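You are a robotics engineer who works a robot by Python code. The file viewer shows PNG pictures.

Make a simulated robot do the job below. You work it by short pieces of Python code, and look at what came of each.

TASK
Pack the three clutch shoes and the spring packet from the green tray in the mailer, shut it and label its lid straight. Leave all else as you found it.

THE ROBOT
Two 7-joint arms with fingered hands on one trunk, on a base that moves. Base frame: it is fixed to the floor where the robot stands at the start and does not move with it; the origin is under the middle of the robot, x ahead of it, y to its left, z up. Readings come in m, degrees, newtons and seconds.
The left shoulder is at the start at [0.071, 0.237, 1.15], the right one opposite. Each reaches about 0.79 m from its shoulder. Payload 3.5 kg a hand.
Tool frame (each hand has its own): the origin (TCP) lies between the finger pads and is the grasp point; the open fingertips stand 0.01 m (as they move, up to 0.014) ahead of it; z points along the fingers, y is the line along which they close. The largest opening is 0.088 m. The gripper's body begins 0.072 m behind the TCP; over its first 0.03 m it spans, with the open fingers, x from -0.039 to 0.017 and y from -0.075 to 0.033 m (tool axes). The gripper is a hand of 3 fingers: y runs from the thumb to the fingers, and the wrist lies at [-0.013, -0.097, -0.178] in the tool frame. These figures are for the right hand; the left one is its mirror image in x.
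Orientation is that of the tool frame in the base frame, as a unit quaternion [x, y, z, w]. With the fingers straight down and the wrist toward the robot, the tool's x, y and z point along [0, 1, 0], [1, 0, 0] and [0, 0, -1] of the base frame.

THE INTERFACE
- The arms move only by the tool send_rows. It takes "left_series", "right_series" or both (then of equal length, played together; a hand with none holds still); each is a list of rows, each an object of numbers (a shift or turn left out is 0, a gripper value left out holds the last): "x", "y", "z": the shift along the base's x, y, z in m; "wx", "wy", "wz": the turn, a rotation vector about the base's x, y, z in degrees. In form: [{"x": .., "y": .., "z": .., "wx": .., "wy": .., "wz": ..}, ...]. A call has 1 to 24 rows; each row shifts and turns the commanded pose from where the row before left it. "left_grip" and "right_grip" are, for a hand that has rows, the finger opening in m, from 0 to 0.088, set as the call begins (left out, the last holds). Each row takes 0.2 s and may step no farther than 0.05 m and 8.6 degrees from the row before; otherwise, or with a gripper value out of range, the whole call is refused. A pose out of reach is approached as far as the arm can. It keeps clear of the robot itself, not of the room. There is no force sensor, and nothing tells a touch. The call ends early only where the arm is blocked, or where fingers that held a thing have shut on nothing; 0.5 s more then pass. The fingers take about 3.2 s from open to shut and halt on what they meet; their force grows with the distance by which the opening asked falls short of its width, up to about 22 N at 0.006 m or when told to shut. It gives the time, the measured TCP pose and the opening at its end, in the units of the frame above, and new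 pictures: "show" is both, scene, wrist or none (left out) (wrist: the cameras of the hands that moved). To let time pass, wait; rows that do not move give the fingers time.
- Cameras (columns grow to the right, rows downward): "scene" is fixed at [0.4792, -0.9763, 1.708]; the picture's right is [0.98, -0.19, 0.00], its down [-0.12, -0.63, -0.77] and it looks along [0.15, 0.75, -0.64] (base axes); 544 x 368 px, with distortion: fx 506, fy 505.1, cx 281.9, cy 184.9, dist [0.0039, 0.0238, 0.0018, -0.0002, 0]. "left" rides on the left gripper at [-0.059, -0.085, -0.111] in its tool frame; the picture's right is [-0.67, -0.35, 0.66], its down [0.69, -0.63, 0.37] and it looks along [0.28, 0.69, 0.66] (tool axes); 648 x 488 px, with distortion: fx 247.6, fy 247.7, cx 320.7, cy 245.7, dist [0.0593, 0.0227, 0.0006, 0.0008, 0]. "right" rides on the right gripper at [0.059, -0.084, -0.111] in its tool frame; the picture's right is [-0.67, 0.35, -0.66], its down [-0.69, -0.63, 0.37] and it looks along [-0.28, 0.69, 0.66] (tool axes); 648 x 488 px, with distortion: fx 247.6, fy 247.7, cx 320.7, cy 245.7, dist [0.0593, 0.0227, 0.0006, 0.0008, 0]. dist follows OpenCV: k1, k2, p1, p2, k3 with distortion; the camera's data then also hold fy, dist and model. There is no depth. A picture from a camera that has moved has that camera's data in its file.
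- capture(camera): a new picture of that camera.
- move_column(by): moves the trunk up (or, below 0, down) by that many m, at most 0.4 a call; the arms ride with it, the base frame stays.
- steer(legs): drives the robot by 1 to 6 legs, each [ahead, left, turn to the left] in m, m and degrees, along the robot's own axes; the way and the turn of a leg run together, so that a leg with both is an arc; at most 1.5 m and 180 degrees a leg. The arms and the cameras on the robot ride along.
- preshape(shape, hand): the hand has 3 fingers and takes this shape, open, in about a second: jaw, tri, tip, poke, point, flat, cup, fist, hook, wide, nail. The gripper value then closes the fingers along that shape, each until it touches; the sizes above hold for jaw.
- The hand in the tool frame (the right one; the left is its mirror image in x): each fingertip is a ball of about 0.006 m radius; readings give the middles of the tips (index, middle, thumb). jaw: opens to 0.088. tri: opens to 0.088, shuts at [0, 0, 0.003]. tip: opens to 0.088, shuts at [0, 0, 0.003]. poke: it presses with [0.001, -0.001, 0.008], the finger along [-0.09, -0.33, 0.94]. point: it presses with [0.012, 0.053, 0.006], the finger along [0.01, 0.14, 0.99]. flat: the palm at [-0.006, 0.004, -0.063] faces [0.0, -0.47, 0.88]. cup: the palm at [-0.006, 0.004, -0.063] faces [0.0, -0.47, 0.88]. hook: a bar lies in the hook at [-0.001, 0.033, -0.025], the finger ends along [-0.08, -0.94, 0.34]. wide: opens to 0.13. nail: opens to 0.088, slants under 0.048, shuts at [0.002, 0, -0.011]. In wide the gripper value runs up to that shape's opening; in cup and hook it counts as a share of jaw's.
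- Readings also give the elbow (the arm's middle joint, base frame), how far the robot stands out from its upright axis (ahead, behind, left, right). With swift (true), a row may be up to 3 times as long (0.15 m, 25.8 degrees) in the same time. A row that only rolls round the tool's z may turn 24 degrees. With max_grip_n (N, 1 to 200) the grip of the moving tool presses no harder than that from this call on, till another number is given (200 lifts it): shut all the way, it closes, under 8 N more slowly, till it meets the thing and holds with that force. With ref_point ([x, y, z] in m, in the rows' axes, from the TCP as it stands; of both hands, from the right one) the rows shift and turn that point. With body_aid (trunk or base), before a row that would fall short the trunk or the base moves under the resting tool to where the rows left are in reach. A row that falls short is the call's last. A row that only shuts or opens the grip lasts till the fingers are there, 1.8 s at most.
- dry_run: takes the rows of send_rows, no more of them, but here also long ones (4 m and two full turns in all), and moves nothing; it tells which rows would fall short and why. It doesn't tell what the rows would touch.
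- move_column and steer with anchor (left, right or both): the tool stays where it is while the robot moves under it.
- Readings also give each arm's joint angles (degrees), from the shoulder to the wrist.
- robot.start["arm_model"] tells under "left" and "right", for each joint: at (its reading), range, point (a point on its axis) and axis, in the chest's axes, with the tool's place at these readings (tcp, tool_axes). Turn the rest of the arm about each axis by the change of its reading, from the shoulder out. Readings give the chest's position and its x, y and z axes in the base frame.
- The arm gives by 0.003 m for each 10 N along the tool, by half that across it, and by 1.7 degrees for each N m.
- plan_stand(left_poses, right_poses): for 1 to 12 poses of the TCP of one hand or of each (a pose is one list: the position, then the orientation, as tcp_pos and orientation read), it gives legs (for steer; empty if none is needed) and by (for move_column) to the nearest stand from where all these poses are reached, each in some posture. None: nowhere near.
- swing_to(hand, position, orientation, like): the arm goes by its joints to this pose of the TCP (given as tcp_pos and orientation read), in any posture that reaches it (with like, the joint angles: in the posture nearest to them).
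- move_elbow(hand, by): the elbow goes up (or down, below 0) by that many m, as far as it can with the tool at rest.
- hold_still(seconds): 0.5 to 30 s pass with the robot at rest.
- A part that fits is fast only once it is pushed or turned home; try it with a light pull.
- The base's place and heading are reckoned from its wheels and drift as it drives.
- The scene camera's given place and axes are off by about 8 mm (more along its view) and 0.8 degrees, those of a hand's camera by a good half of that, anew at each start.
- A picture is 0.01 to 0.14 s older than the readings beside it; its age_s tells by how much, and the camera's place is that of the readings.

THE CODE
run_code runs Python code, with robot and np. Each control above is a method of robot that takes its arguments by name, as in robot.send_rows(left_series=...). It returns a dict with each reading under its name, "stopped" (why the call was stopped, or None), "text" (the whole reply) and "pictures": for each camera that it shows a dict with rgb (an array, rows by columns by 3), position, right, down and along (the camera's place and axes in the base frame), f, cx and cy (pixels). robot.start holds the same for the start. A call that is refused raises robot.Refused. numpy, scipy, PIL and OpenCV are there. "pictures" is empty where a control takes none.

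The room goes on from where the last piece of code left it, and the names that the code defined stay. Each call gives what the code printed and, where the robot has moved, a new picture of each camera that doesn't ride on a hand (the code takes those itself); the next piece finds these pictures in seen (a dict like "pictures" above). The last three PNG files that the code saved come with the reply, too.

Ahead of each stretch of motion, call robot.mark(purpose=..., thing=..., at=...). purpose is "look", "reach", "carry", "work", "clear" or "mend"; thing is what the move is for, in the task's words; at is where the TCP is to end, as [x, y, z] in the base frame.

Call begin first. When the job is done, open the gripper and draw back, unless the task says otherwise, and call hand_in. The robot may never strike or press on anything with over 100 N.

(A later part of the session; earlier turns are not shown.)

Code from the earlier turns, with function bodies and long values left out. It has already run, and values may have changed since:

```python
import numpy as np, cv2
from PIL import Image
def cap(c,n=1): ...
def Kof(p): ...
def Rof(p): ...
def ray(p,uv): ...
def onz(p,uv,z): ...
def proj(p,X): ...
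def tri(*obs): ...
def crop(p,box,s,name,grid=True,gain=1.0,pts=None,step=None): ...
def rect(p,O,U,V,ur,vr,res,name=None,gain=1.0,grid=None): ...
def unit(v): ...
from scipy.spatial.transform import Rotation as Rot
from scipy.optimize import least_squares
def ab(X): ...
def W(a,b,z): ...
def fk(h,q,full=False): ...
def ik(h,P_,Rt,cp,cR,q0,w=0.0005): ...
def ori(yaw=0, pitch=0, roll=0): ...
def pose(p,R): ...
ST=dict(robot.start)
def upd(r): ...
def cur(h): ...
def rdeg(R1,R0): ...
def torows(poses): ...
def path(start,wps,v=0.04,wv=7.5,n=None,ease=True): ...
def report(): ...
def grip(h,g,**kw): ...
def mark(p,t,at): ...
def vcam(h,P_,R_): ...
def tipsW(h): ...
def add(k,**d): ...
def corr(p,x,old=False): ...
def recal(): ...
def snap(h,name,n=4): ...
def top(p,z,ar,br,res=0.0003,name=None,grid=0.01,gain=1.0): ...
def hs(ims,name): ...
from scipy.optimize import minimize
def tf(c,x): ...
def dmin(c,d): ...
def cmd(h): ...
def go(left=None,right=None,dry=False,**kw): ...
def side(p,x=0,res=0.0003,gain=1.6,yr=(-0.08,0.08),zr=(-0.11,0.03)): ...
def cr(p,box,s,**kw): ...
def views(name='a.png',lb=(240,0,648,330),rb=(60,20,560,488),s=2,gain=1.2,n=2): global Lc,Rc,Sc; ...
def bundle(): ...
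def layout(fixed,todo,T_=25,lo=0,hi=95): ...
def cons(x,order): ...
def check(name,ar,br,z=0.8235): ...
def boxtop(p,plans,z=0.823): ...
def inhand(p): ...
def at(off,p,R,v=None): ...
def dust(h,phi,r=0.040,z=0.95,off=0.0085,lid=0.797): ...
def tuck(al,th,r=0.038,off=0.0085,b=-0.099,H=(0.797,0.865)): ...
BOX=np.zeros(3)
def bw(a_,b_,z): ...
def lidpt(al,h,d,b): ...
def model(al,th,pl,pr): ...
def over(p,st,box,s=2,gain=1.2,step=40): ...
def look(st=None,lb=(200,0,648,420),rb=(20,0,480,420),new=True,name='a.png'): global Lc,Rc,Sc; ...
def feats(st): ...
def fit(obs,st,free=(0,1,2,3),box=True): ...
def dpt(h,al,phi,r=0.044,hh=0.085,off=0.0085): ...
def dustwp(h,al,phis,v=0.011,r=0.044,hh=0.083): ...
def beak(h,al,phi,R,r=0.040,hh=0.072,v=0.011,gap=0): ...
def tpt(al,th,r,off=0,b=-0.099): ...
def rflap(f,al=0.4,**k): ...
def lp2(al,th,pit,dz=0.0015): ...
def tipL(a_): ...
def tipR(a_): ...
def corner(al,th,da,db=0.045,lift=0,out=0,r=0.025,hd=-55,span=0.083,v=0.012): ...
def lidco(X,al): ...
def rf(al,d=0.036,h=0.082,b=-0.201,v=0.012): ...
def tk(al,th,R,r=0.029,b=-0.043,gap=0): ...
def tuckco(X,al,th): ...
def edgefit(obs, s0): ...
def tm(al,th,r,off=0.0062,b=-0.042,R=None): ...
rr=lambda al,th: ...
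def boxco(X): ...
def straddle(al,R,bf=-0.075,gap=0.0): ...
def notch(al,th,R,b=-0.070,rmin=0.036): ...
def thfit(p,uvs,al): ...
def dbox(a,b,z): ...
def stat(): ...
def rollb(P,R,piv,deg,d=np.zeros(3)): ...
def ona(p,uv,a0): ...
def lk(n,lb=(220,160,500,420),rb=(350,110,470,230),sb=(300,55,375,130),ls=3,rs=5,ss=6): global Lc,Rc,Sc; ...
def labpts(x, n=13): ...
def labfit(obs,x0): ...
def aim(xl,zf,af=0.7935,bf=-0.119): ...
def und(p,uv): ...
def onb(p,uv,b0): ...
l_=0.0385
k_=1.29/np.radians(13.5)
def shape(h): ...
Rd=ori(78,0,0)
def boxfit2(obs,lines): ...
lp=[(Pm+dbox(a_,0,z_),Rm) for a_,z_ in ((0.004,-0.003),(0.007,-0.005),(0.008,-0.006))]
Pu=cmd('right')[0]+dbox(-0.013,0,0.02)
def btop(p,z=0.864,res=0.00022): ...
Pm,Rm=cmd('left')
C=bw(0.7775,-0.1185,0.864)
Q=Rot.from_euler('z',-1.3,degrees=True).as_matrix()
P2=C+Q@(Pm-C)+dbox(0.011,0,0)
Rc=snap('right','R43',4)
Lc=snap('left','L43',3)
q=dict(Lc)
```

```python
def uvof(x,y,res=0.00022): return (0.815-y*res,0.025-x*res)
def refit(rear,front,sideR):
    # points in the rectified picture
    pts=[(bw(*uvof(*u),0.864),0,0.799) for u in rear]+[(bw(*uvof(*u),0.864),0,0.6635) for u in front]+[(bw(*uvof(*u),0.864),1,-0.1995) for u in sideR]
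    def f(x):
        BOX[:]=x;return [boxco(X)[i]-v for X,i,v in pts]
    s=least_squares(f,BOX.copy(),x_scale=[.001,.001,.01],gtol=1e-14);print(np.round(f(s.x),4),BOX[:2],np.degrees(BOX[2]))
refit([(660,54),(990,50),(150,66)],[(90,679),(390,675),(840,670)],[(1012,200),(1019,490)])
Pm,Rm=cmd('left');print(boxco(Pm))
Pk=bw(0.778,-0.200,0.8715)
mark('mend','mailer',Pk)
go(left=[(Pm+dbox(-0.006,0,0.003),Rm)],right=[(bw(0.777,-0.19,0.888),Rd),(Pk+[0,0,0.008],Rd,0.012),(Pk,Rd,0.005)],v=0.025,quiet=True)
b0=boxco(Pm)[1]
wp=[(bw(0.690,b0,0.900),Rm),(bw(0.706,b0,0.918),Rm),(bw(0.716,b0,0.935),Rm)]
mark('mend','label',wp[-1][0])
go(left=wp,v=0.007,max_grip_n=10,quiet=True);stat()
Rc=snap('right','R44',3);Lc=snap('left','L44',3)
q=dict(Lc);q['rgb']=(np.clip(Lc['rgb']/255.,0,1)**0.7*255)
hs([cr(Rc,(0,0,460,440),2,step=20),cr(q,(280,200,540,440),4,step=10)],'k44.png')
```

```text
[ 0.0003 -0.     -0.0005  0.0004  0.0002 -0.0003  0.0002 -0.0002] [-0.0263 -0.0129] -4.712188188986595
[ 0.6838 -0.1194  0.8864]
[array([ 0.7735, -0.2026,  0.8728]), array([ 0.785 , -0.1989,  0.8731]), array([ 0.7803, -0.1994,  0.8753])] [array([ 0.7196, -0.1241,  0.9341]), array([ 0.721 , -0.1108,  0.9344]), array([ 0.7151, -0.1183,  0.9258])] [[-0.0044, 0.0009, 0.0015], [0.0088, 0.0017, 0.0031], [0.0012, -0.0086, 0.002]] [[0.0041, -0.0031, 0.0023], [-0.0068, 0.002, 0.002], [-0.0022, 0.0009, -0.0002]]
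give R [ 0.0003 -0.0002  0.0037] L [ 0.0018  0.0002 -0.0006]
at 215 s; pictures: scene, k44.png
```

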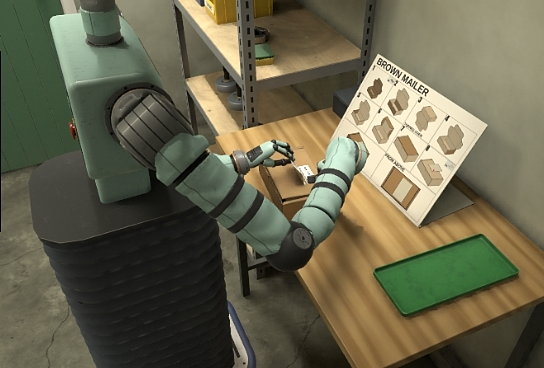

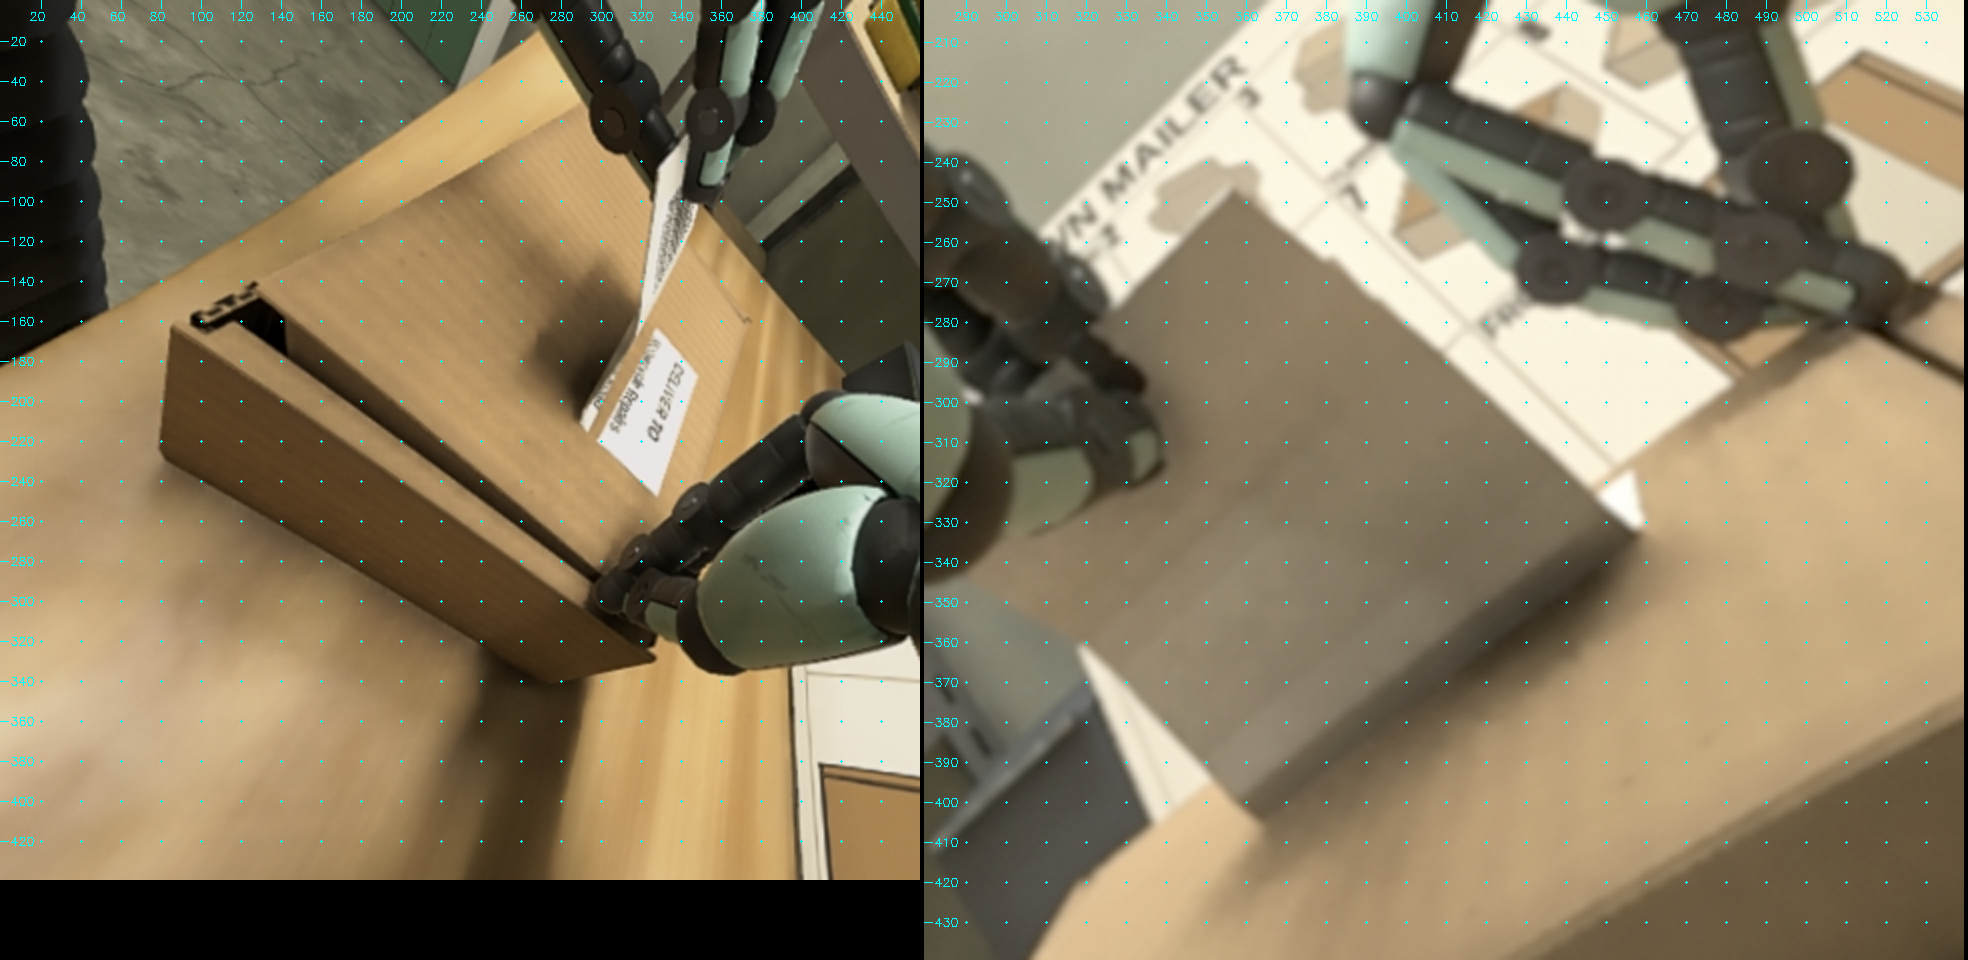

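```python
Pk=bw(0.762,-0.187,0.8725)
mark('mend','mailer lid',Pk)
go(left=[(bw(0.717,b0,0.932),Rm)],right=[(bw(0.776,-0.199,0.884),Rd),(bw(0.763,-0.188,0.884),Rd),(Pk,Rd,0.005)],v=0.009,quiet=True);stat()
mark('mend','label',bw(0.722,b0,0.945))
go(left=[(bw(0.722,b0,0.945),Rm)],v=0.003,quiet=True);stat()
Rc=snap('right','R45',3);Lc=snap('left','L45',3)
q=dict(Lc);q['rgb']=(np.clip(Lc['rgb']/255.,0,1)**0.7*255)
hs([cr(Rc,(0,0,460,440),2,step=20),cr(q,(280,200,540,440),4,step=10)],'k45.png')
```

```text
[array([ 0.7573, -0.1875,  0.8746]), array([ 0.7731, -0.1846,  0.8743]), array([ 0.765 , -0.1888,  0.8774])] [array([ 0.7191, -0.1237,  0.9318]), array([ 0.7205, -0.1103,  0.9326]), array([ 0.7145, -0.1194,  0.9239])] [[-0.0045, 0.0005, 0.0018], [0.0088, 0.0017, 0.0031], [-0.0004, -0.0087, 0.0019]] [[0.0055, -0.0018, 0.002], [-0.0098, 0.0031, 0.0023], [-0.0023, -0.0021, -0.0008]]
give R [0.0006 0.0009 0.0042] L [-0.0001 -0.0004  0.0001]
[array([ 0.7548, -0.1876,  0.8729]), array([ 0.7719, -0.1858,  0.874 ]), array([ 0.7629, -0.1908,  0.8773])] [array([ 0.7236, -0.1241,  0.9444]), array([ 0.7231, -0.1114,  0.9447]), array([ 0.719 , -0.1198,  0.9365])] [[-0.0045, 0.0005, 0.0018], [0.0082, 0.0003, 0.0017], [-0.0004, -0.0087, 0.0019]] [[0.0068, -0.002, 0.0025], [-0.01, 0.0019, 0.0015], [-0.0017, -0.0042, -0.0019]]
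give R [-0.0008  0.0005  0.0028] L [-0.0003 -0.0004  0.0001]
at 218 s; pictures: scene, k45.png
```

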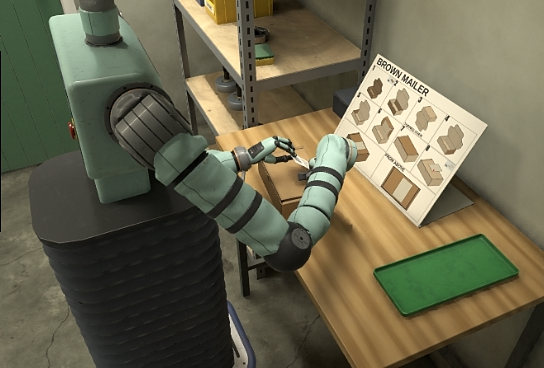

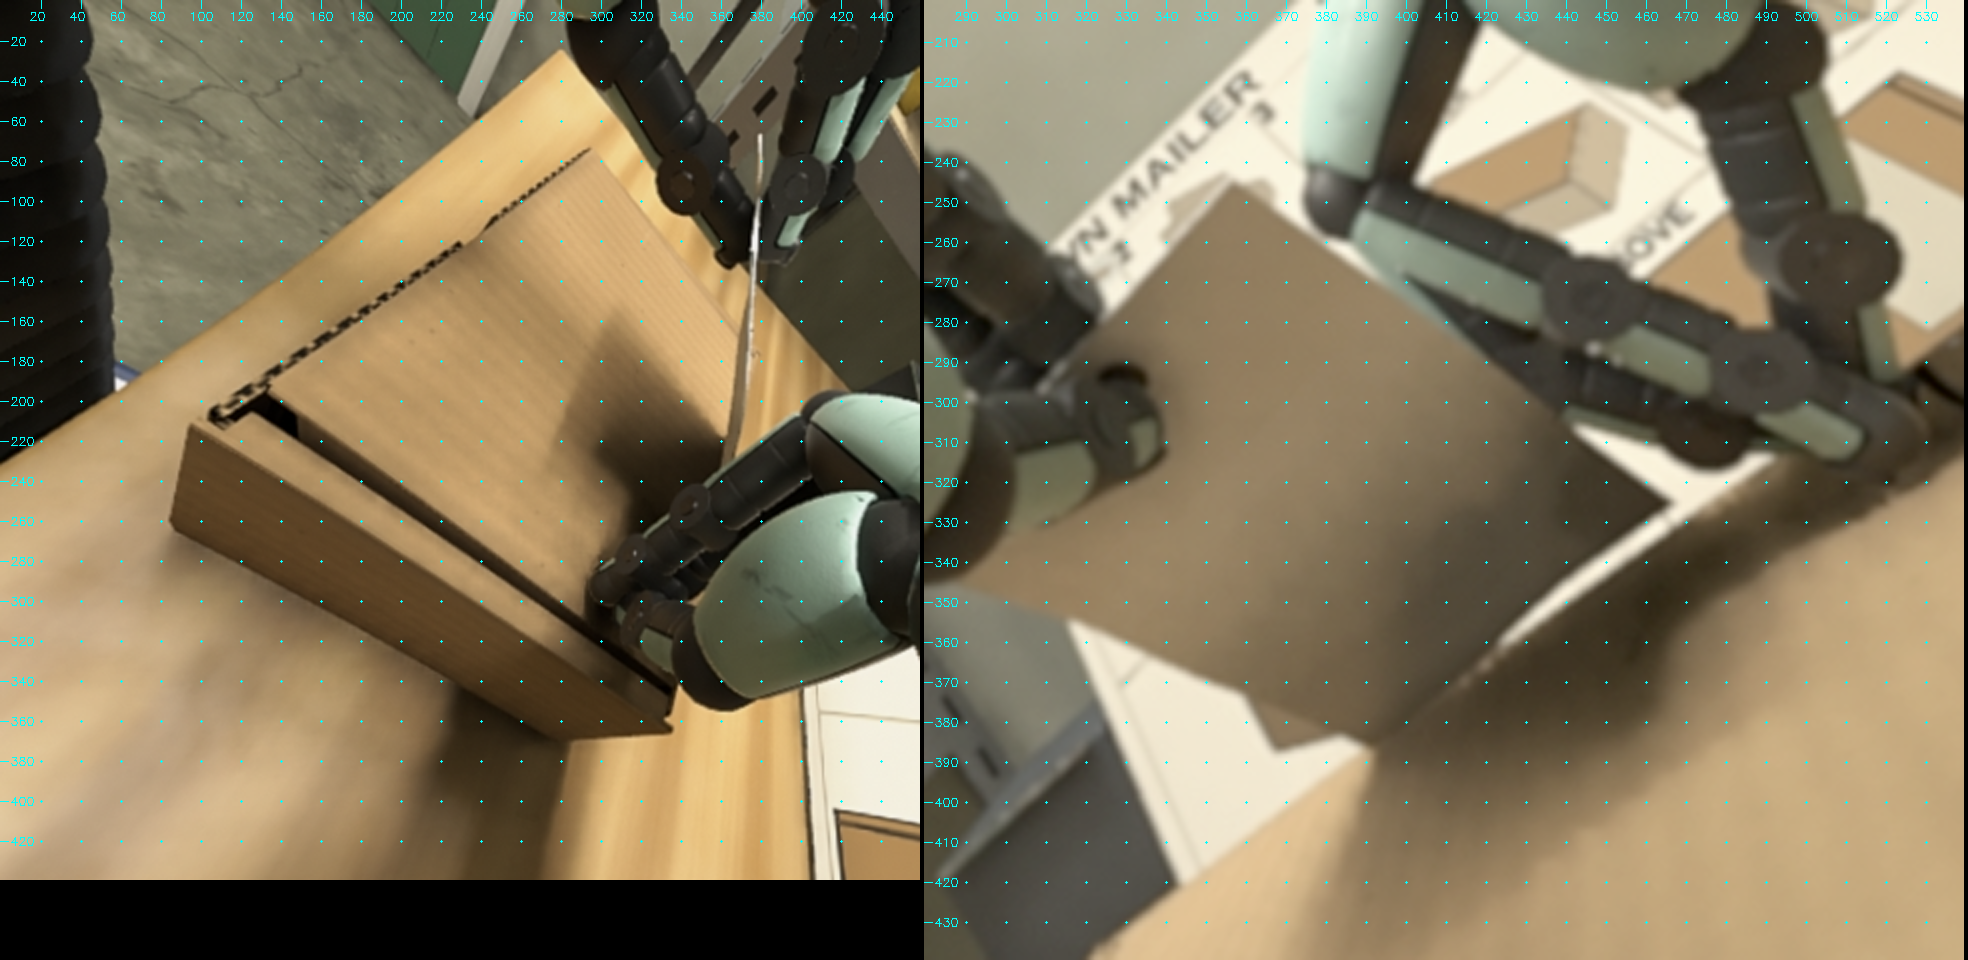

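```python
st=fit([(Rc,'FR',(94,211)),(Rc,'BR',(337,365)),(Rc,'BL',(380,175)),(Rc,'FRb',(84,263)),(Rc,'BRb',(277,372)),(Rc,'lidR',(135,196))],(87,90,90,90),free=(0,))
print(boxco(cur('left')[0]),boxco(cur('right')[0]),boxco(Lc['position']),boxco(Rc['position']))
Pk=bw(0.69,-0.183,0.8725)
Rd2=ori(70,0,0)
wp=[(cmd('right')[0]+[0,0,0.014],Rd),(Pk+[0,0,0.017],Rd2),(Pk,Rd2,0.006)]
go(right=wp,dry=True)
for P,R in [w[:2] for w in wp]: print([np.round(ab(P+R@np.array(t)),3) for t in ([0,0,0],[0.007,0.034,-0.019],[0.01,0.036,-0.06],[0.059,-0.084,-0.111])])
P,R=cur('left');print(ab(P),ab(P+R@[-0.0385,0,-0.014]),ab(Lc['position']))
```

```text
box shift [-0.0255 -0.0132] turn -6.1 lid,tuck,L,R [89. 90. 90. 90.] res [0.3 2.2 1.4 1.3 2.5 1.2]
[ 0.7214 -0.1196  0.945 ] [ 0.7631 -0.1854  0.8754] [ 0.5903 -0.1879  0.9268] [ 0.6968 -0.2594  0.9824]
7 rows; every row is in reach
right fingertips at the last pose, as now bent (base frame): [[0.675, -0.04, 0.87], [0.692, -0.038, 0.871], [0.684, -0.043, 0.875]]
[array([ 0.729, -0.202,  0.887]), array([ 0.729, -0.167,  0.906]), array([ 0.727, -0.165,  0.947]), array([ 0.654, -0.272,  0.998])]
[array([ 0.656, -0.191,  0.89 ]), array([ 0.661, -0.157,  0.909]), array([ 0.659, -0.154,  0.95 ]), array([ 0.572, -0.25 ,  1.001])]
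[array([ 0.656, -0.191,  0.872]), array([ 0.661, -0.157,  0.892]), array([ 0.659, -0.154,  0.932]), array([ 0.572, -0.25 ,  0.984])]
[ 0.6937 -0.1316  0.945 ] [ 0.6793 -0.1696  0.9507] [ 0.5561 -0.1856  0.9268]
at 218 s; pictures: scene
```

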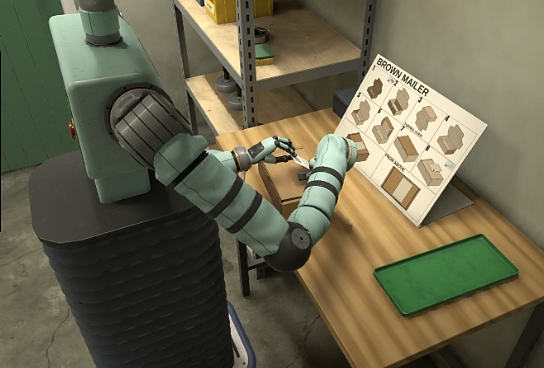

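```python
Pv=bw(0.795,-0.200,0.93)
mark('mend','label',Pv)
go(right=[(cmd('right')[0]+dbox(0,-0.002,0.013),Rd,0.01),(bw(0.775,-0.203,0.905),Rd),(Pv,Rd)],v=0.02,quiet=True)
Rc=snap('right','R46',4);Lc=snap('left','L46',4)
Image.fromarray(cr(Rc,(0,20,400,390),4,step=10)).save('r46.png')
q=dict(Lc);q['rgb']=(np.clip(Lc['rgb']/255.,0,1)**0.8*255)
Image.fromarray(cr(q,(300,210,580,450),5,step=10)).save('l46.png')
```

```text
at 220 s; pictures: scene, r46.png, l46.png
```

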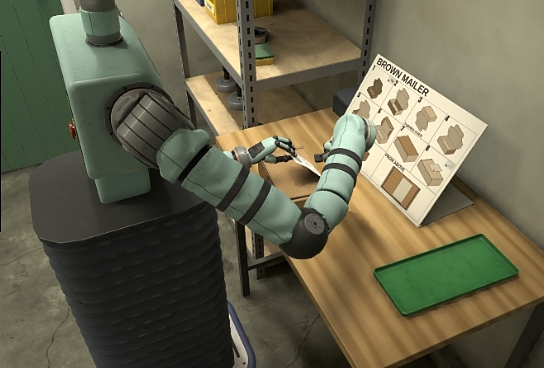

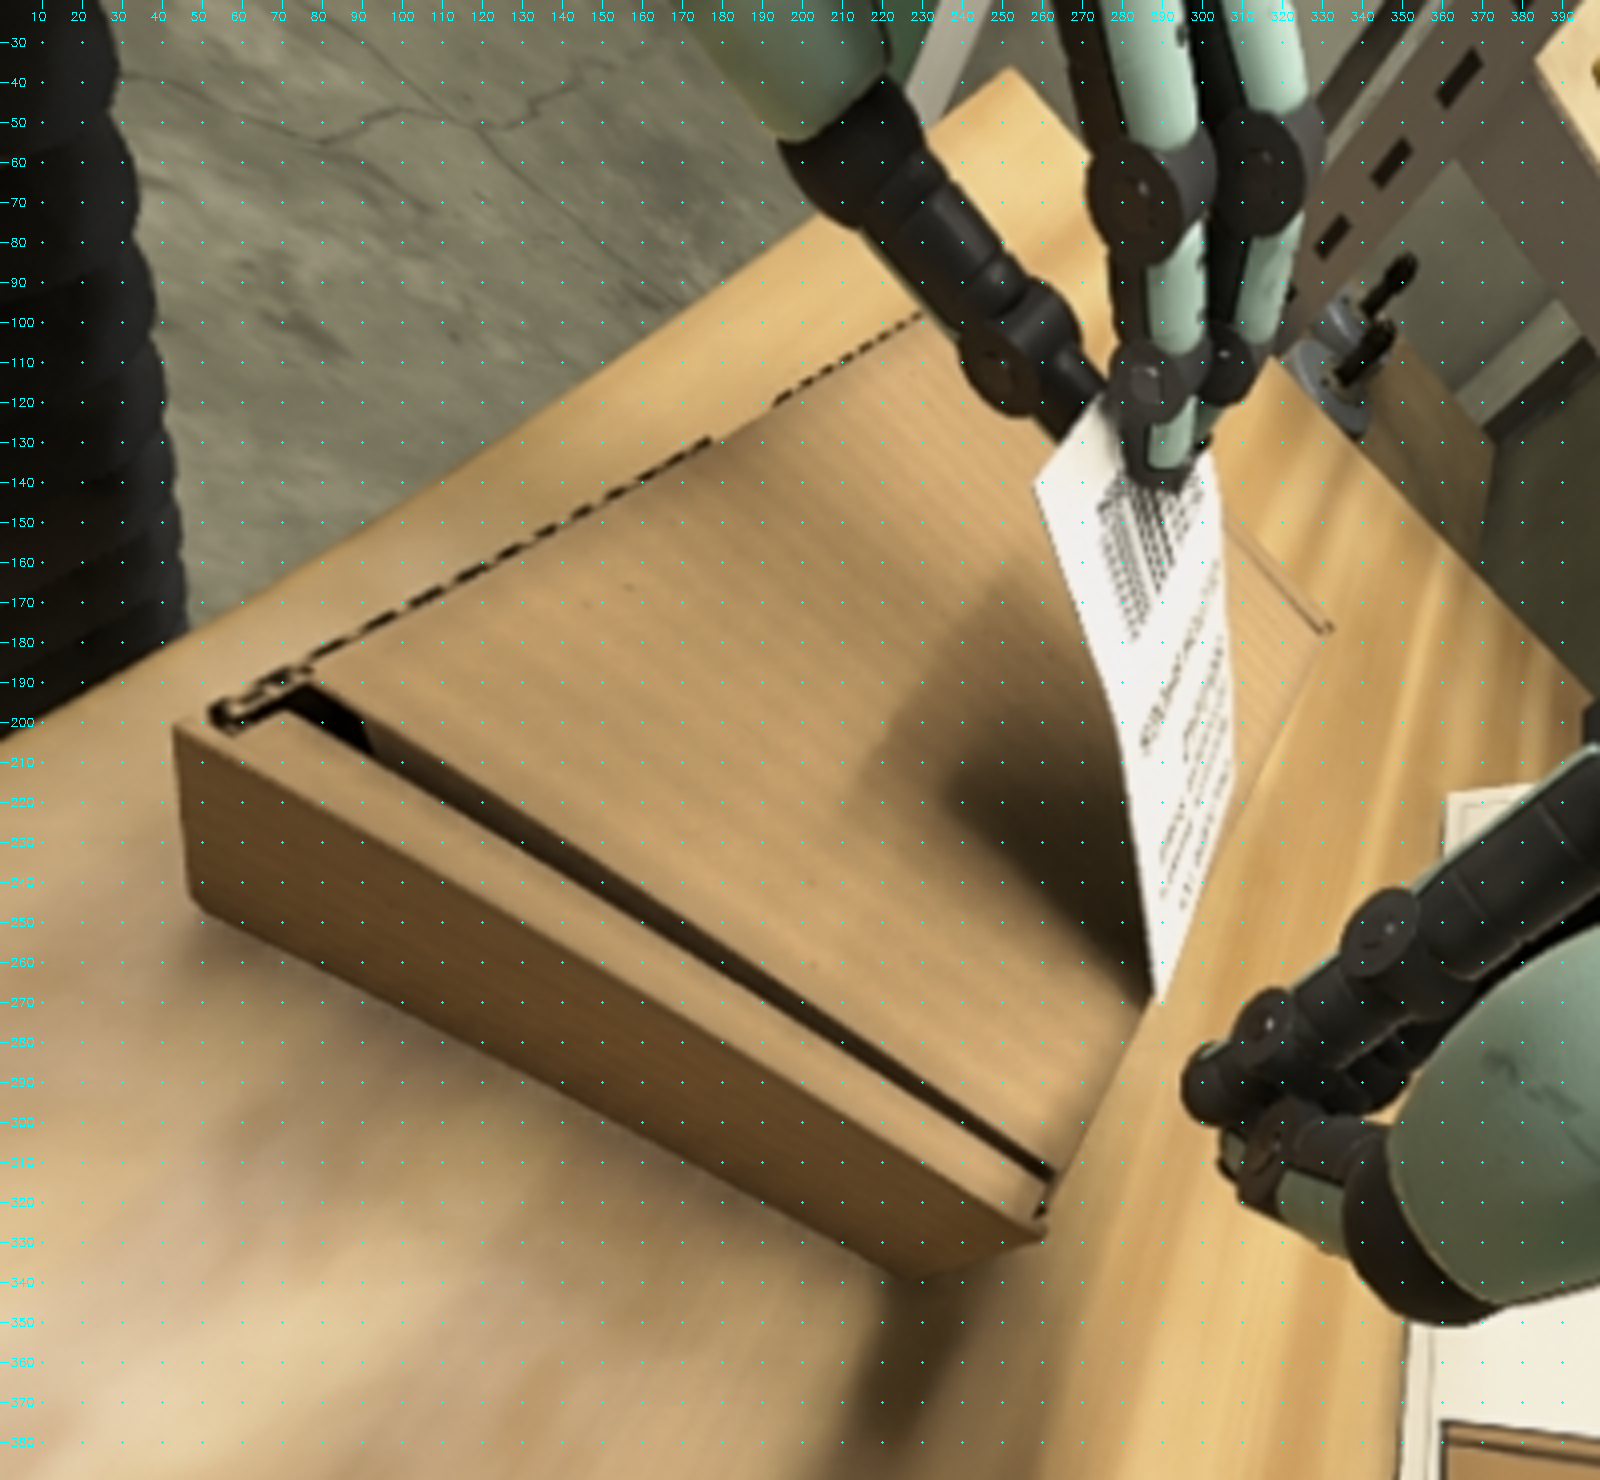

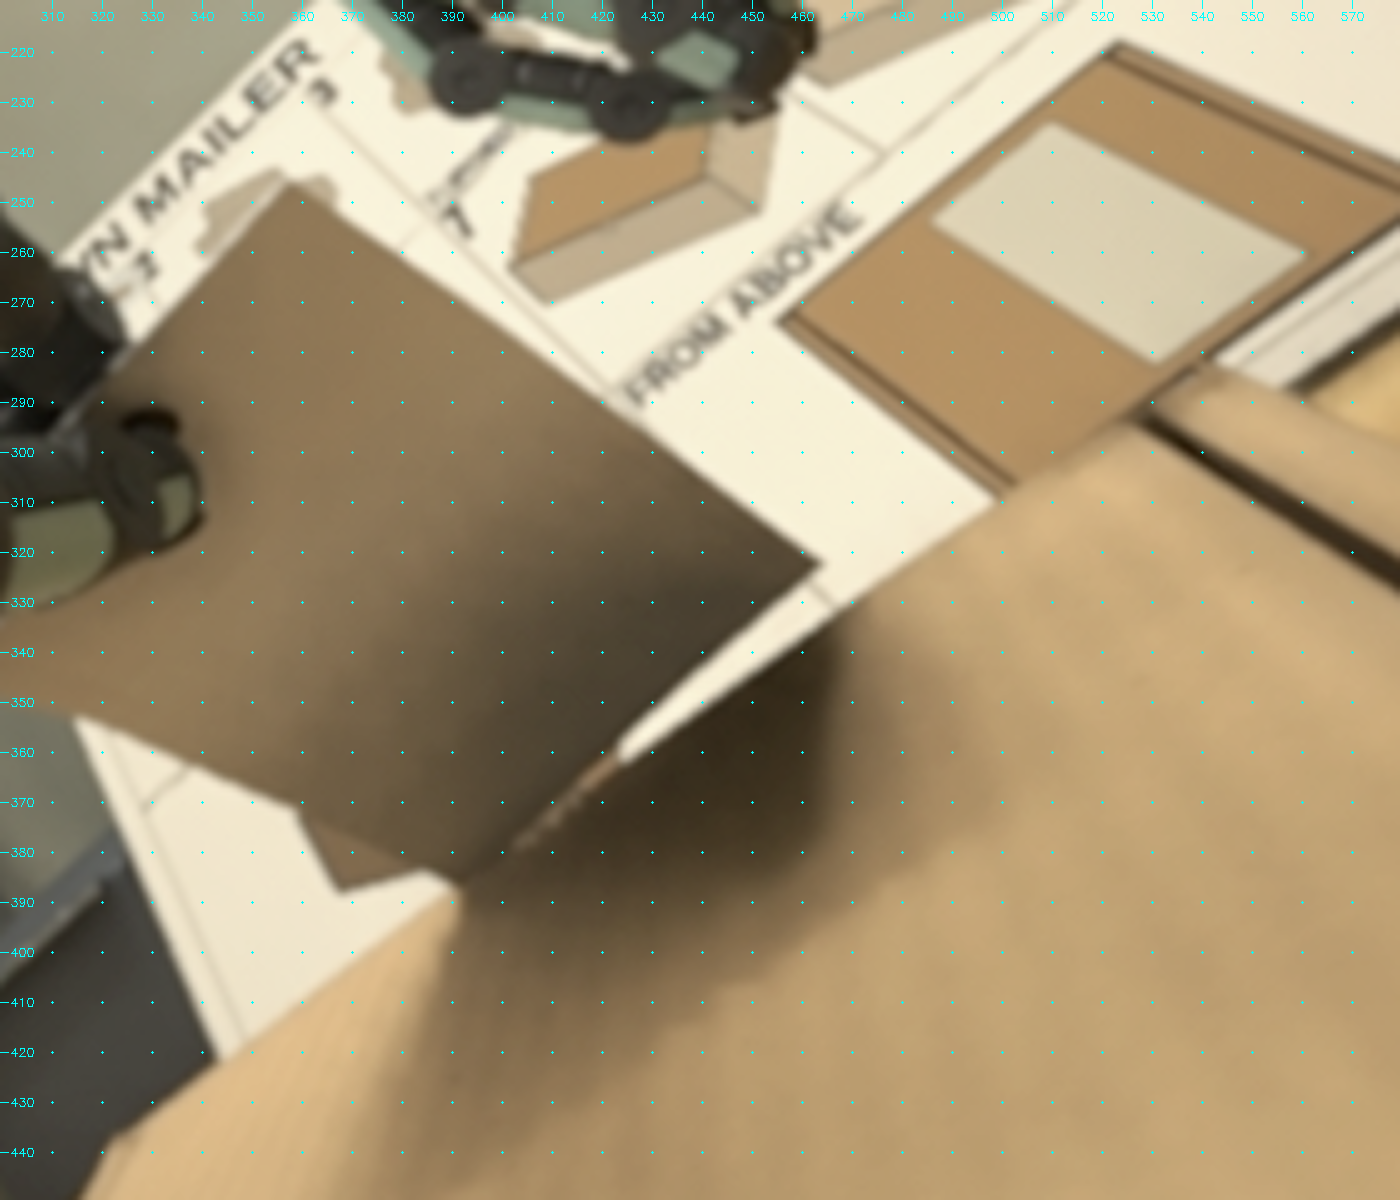

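```python
st=fit([(Rc,'FR',(42.5,201.5)),(Rc,'BR',(261.5,329.3)),(Rc,'BL',(334,176)),(Rc,'FRb',(47.5,243.5)),(Rc,'BRb',(226,339.5)),(Rc,'lidR',(75,189.5))],(88,90,90,90),free=(0,))
CC={}
for k,uL,uR in (('nr',(357.5,245.3),(257.3,140)),('fr',(464.7,322.2),(288.7,271.5)),('fl',(391.8,387.3),(308.5,212))):
    X,e=tri((Lc,uL),(Rc,uR));CC[k]=X;print(k,boxco(X),e)
print(np.linalg.norm(CC['fr']-CC['fl']),np.linalg.norm(CC['fr']-CC['nr']),unit(CC['fl']-CC['fr'])@unit(CC['nr']-CC['fr']),boxco(cur('left')[0]))
Image.fromarray(btop(Rc)).save('t46.png')
```

```text
box shift [-0.0248 -0.0126] turn -6.2 lid,tuck,L,R [88.5 90.  90.  90. ] res [0.3 2.5 2.  2.9 1.9 4.9]
nr [ 0.7176 -0.1589  0.9505] [0.0002, 0.0002]
fr [ 0.7994 -0.1558  0.8702] [0.0006, 0.0006]
fl [ 0.7917 -0.0788  0.8671] [0.0008, 0.0008]
0.07736035683283071 0.11469012757544454 0.015887757957609546 [ 0.7212 -0.1213  0.9465]
at 220 s; pictures: t46.png
```

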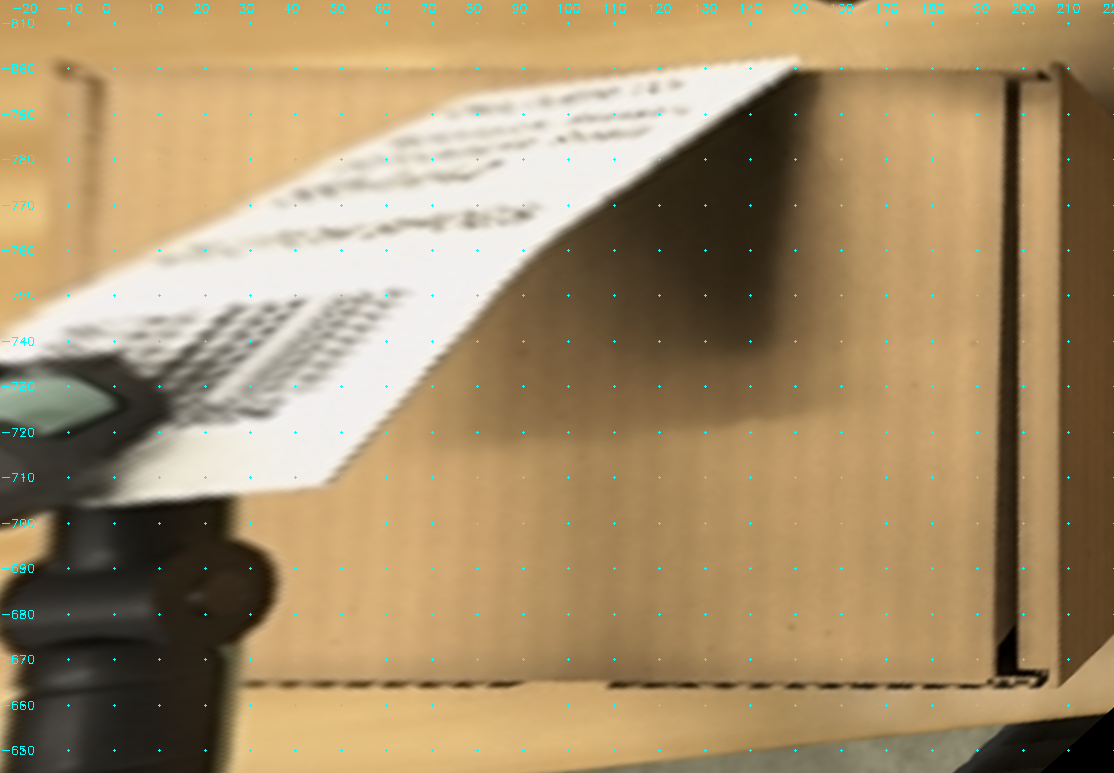

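```python
ea=unit(dbox(1,0,0));Pm,Rm=cmd('left')
Q=Rot.from_rotvec(np.radians(-5.7)*np.array([0,0,1])+np.radians(2.5)*ea).as_matrix()
F=(CC['fr']+CC['fl'])/2;Ft=bw(0.7905,-0.119,0.8685)
P1=Ft+Q@(Pm-F);R1=Q@Rm
mark('mend','label',P1)
go(left=[(P1,R1)],wv=2.5,quiet=True)
Lc=snap('left','L47',4);Rc=snap('right','R47',4)
hs([cr(Rc,(220,110,340,300),6,step=10),cr(Lc,(340,230,500,410),6,step=10)],'k47.png');Image.fromarray(btop(Rc)).save('t47.png')
```

```text
at 221 s; pictures: scene, k47.png, t47.png
```

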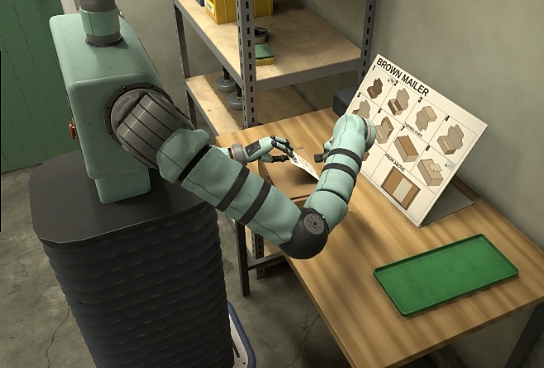

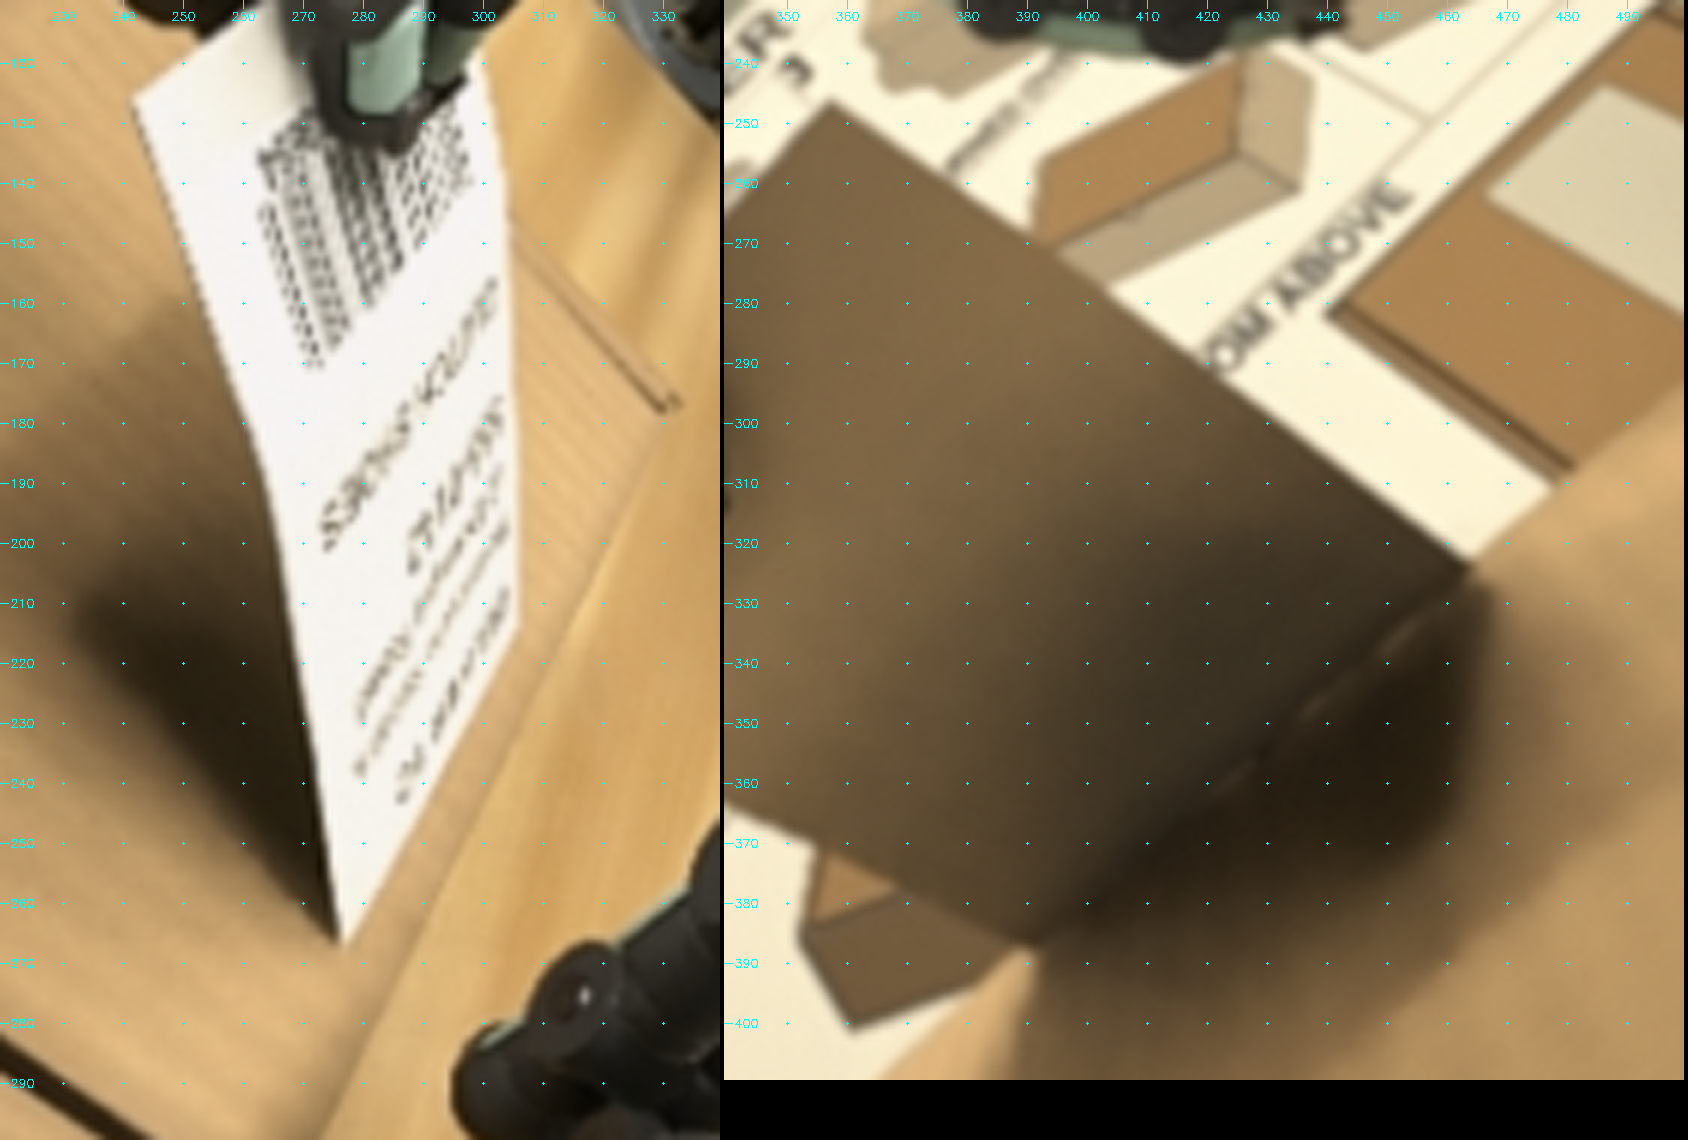

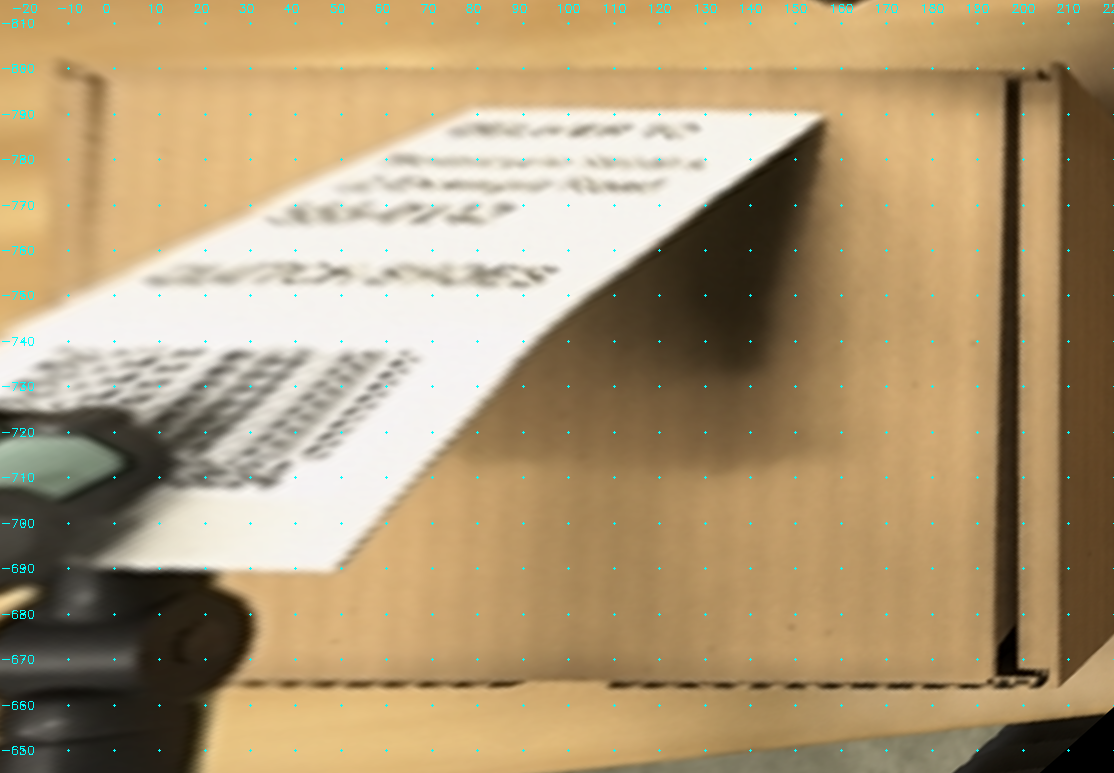

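```python
p1=np.radians(37)
def shape(h,f=0.0295):
    z1=h-f*np.sin(p1)
    zz=lambda x:(z1-l_*np.sin(x[0]),z1-l_*np.sin(x[0])-l_*np.sin(x[1]))
    En=lambda x:0.5*k_*((x[0]-p1)**2+(x[1]-x[0])**2)-1.5*np.sin(x[0])-0.5*np.sin(x[1])
    s=minimize(En,[0.3,0.1],constraints=[dict(type='ineq',fun=lambda x:np.array(zz(x))/l_)],method='SLSQP')
    return f*np.cos(p1)+l_*np.cos(s.x).sum(),np.degrees(s.x)
Pm,Rm=cmd('left');h0=0.0798;X0=shape(0.09)[0];print(boxco(Pm),shape(0.09),shape(0.025))
lp=[(Pm+dbox(X0-shape(h)[0],0,h-h0),Rm) for h in (0.0775,0.074,0.070,0.065,0.059,0.052,0.045,0.038,0.032,0.027,0.025)]
mark('mend','label',lp[-1][0])
go(left=lp,raw=True,quiet=True);stat()
Rc=snap('right','R48',3);i1=btop(Rc,res=0.0003)
Image.fromarray(i1).save('t48.png')
```

```text
[ 0.7158 -0.118   0.945 ] (np.float64(0.07122856749662451), array([50.1782, 53.2912])) (np.float64(0.09987163577278624), array([10.8489,  0.    ]))
[array([ 0.787 , -0.2015,  0.9285]), array([ 0.8031, -0.1991,  0.9273]), array([ 0.7949, -0.2045,  0.9302])] [array([ 0.6891, -0.1238,  0.8878]), array([ 0.6908, -0.1097,  0.8877]), array([ 0.6851, -0.1178,  0.881 ])] [[-0.0045, 0.0005, 0.0018], [0.0096, -0.0001, 0.0032], [0.0007, -0.0079, 0.0016]] [[0.0065, -0.0015, 0.002], [-0.0092, 0.0025, 0.0032], [-0.0016, -0.0037, 0.0003]]
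give R [-0.0006 -0.0002  0.0003] L [ 0.0005 -0.001  -0.0013]
at 223 s; pictures: scene, t48.png
```

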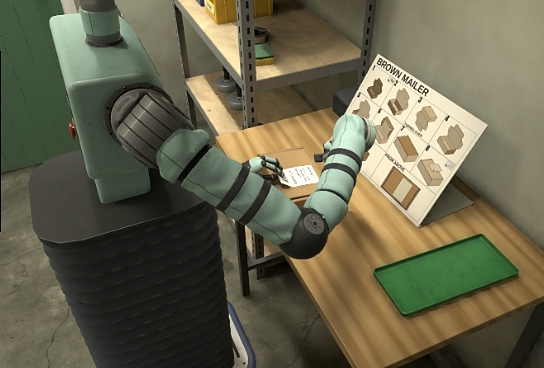

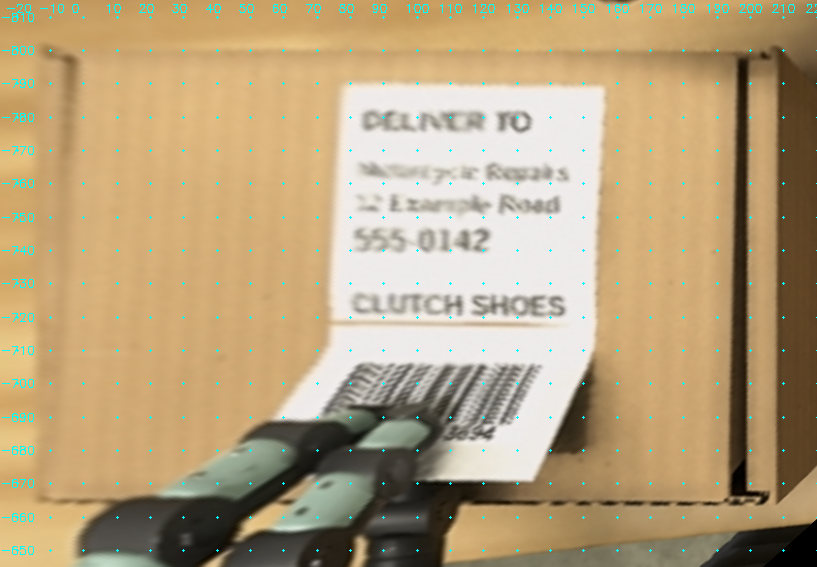

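```python
mark('clear','label',cmd('left')[0]+dbox(-0.035,0,0.01))
t0=ST['clock'];grip('left',0.016);print(ST['clock']-t0);stat()
Rc=snap('right','R49',3);Lc=snap('left','L49',3)
q=dict(Lc);q['rgb']=(np.clip(Lc['rgb']/255.,0,1)**0.55*255)
hs([btop(Rc,res=0.0003),cr(q,(260,200,460,400),4,step=10)],'t49.png')
```

```text
opening 0.0196 [[-0.0051, 0.013, 0.0023], [0.0086, 0.0134, 0.0026], [-0.0002, -0.0183, 0.0016]] None
1.5
[array([ 0.7858, -0.1988,  0.9278]), array([ 0.8031, -0.1992,  0.9276]), array([ 0.7949, -0.2046,  0.9305])] [array([ 0.6974, -0.1269,  0.9003]), array([ 0.6986, -0.1133,  0.9015]), array([ 0.6815, -0.1191,  0.874 ])] [[-0.0051, 0.013, 0.0023], [0.0086, 0.0134, 0.0026], [-0.0002, -0.0183, 0.0016]] [[0.008, 0.0012, 0.003], [-0.0092, 0.0025, 0.0032], [-0.0016, -0.0037, 0.0003]]
give R [-0.0008  0.      0.0006] L [ 0.0019 -0.0024  0.0008]
at 225 s; pictures: scene, t49.png
```

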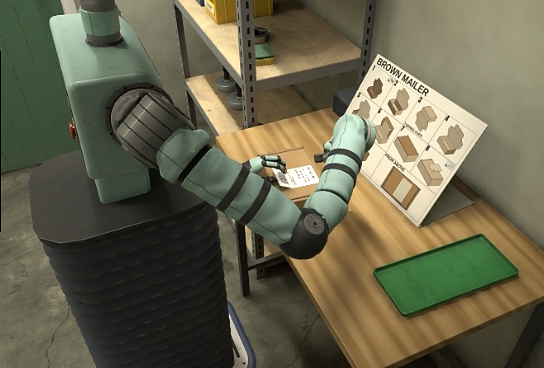

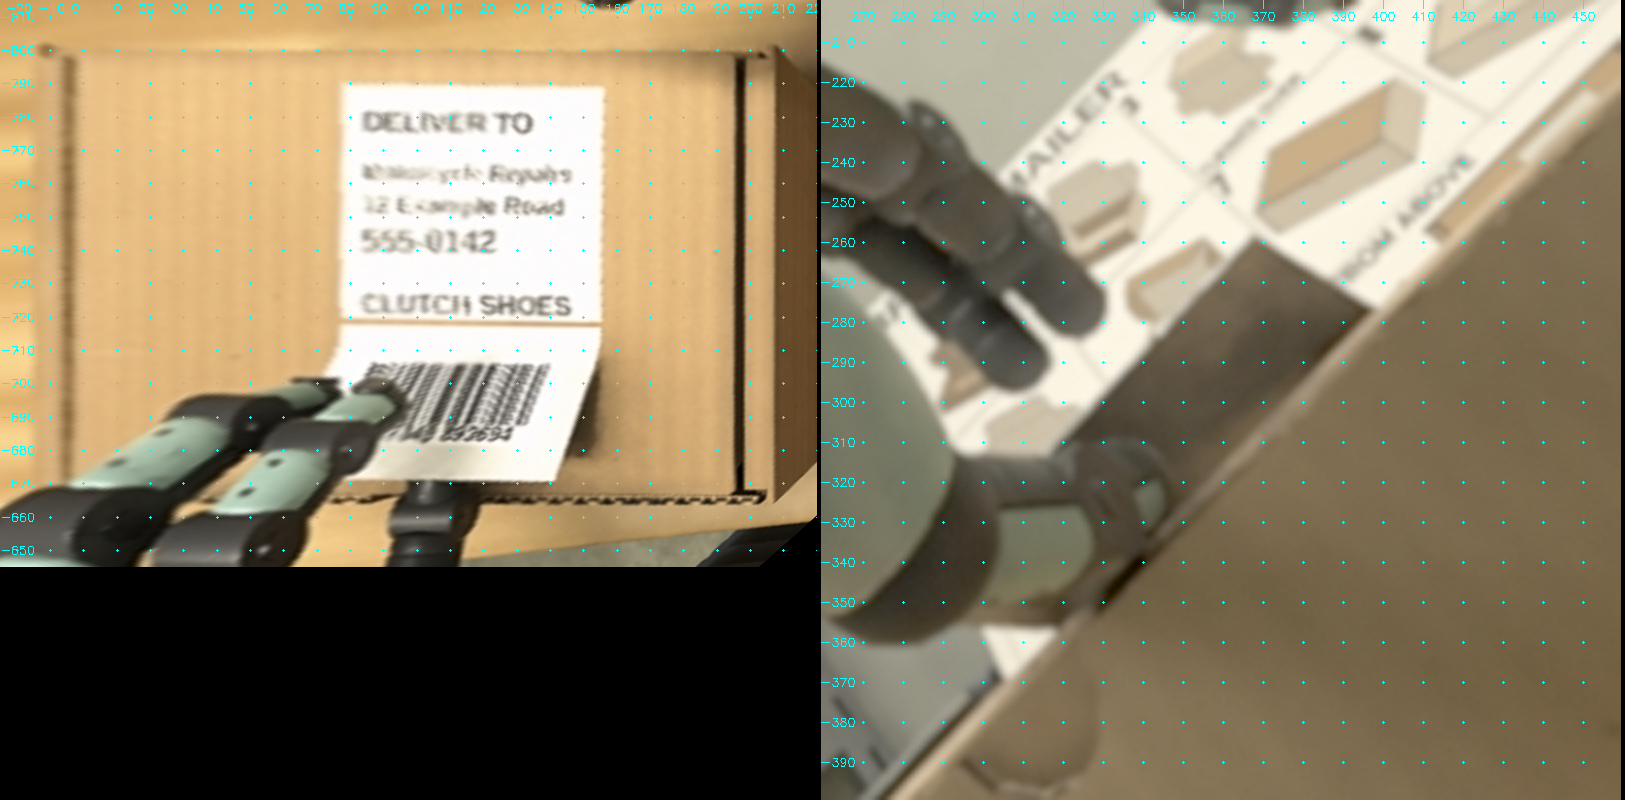

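```python
Pm,Rm=cmd('left')
lp=[(Pm+dbox(a_,0,z_),Rm) for a_,z_ in ((0.001,0.003),(-0.001,0.0055),(-0.005,0.007),(-0.011,0.008),(-0.018,0.009),(-0.024,0.011))]
go(left=lp,raw=True,quiet=True);stat()
Rc=snap('right','R50',3);Lc=snap('left','L50',3)
q=dict(Lc);q['rgb']=(np.clip(Lc['rgb']/255.,0,1)**0.55*255)
hs([btop(Rc,res=0.0003),cr(q,(280,200,480,400),4,step=10)],'t50.png')
```

```text
[array([ 0.7875, -0.1996,  0.9275]), array([ 0.8032, -0.1976,  0.927 ]), array([ 0.7945, -0.2034,  0.9294])] [array([ 0.6715, -0.1253,  0.9104]), array([ 0.6722, -0.1112,  0.9113]), array([ 0.6568, -0.1168,  0.8866])] [[-0.0056, 0.0136, 0.0026], [0.0086, 0.0134, 0.0026], [0.0003, -0.015, 0.0017]] [[0.0061, 0.0005, 0.0034], [-0.0093, 0.0041, 0.0039], [-0.0012, -0.0025, 0.0015]]
give R [-0.001  -0.      0.0003] L [-0.0005 -0.0006 -0.0005]
at 227 s; pictures: scene, t50.png
```

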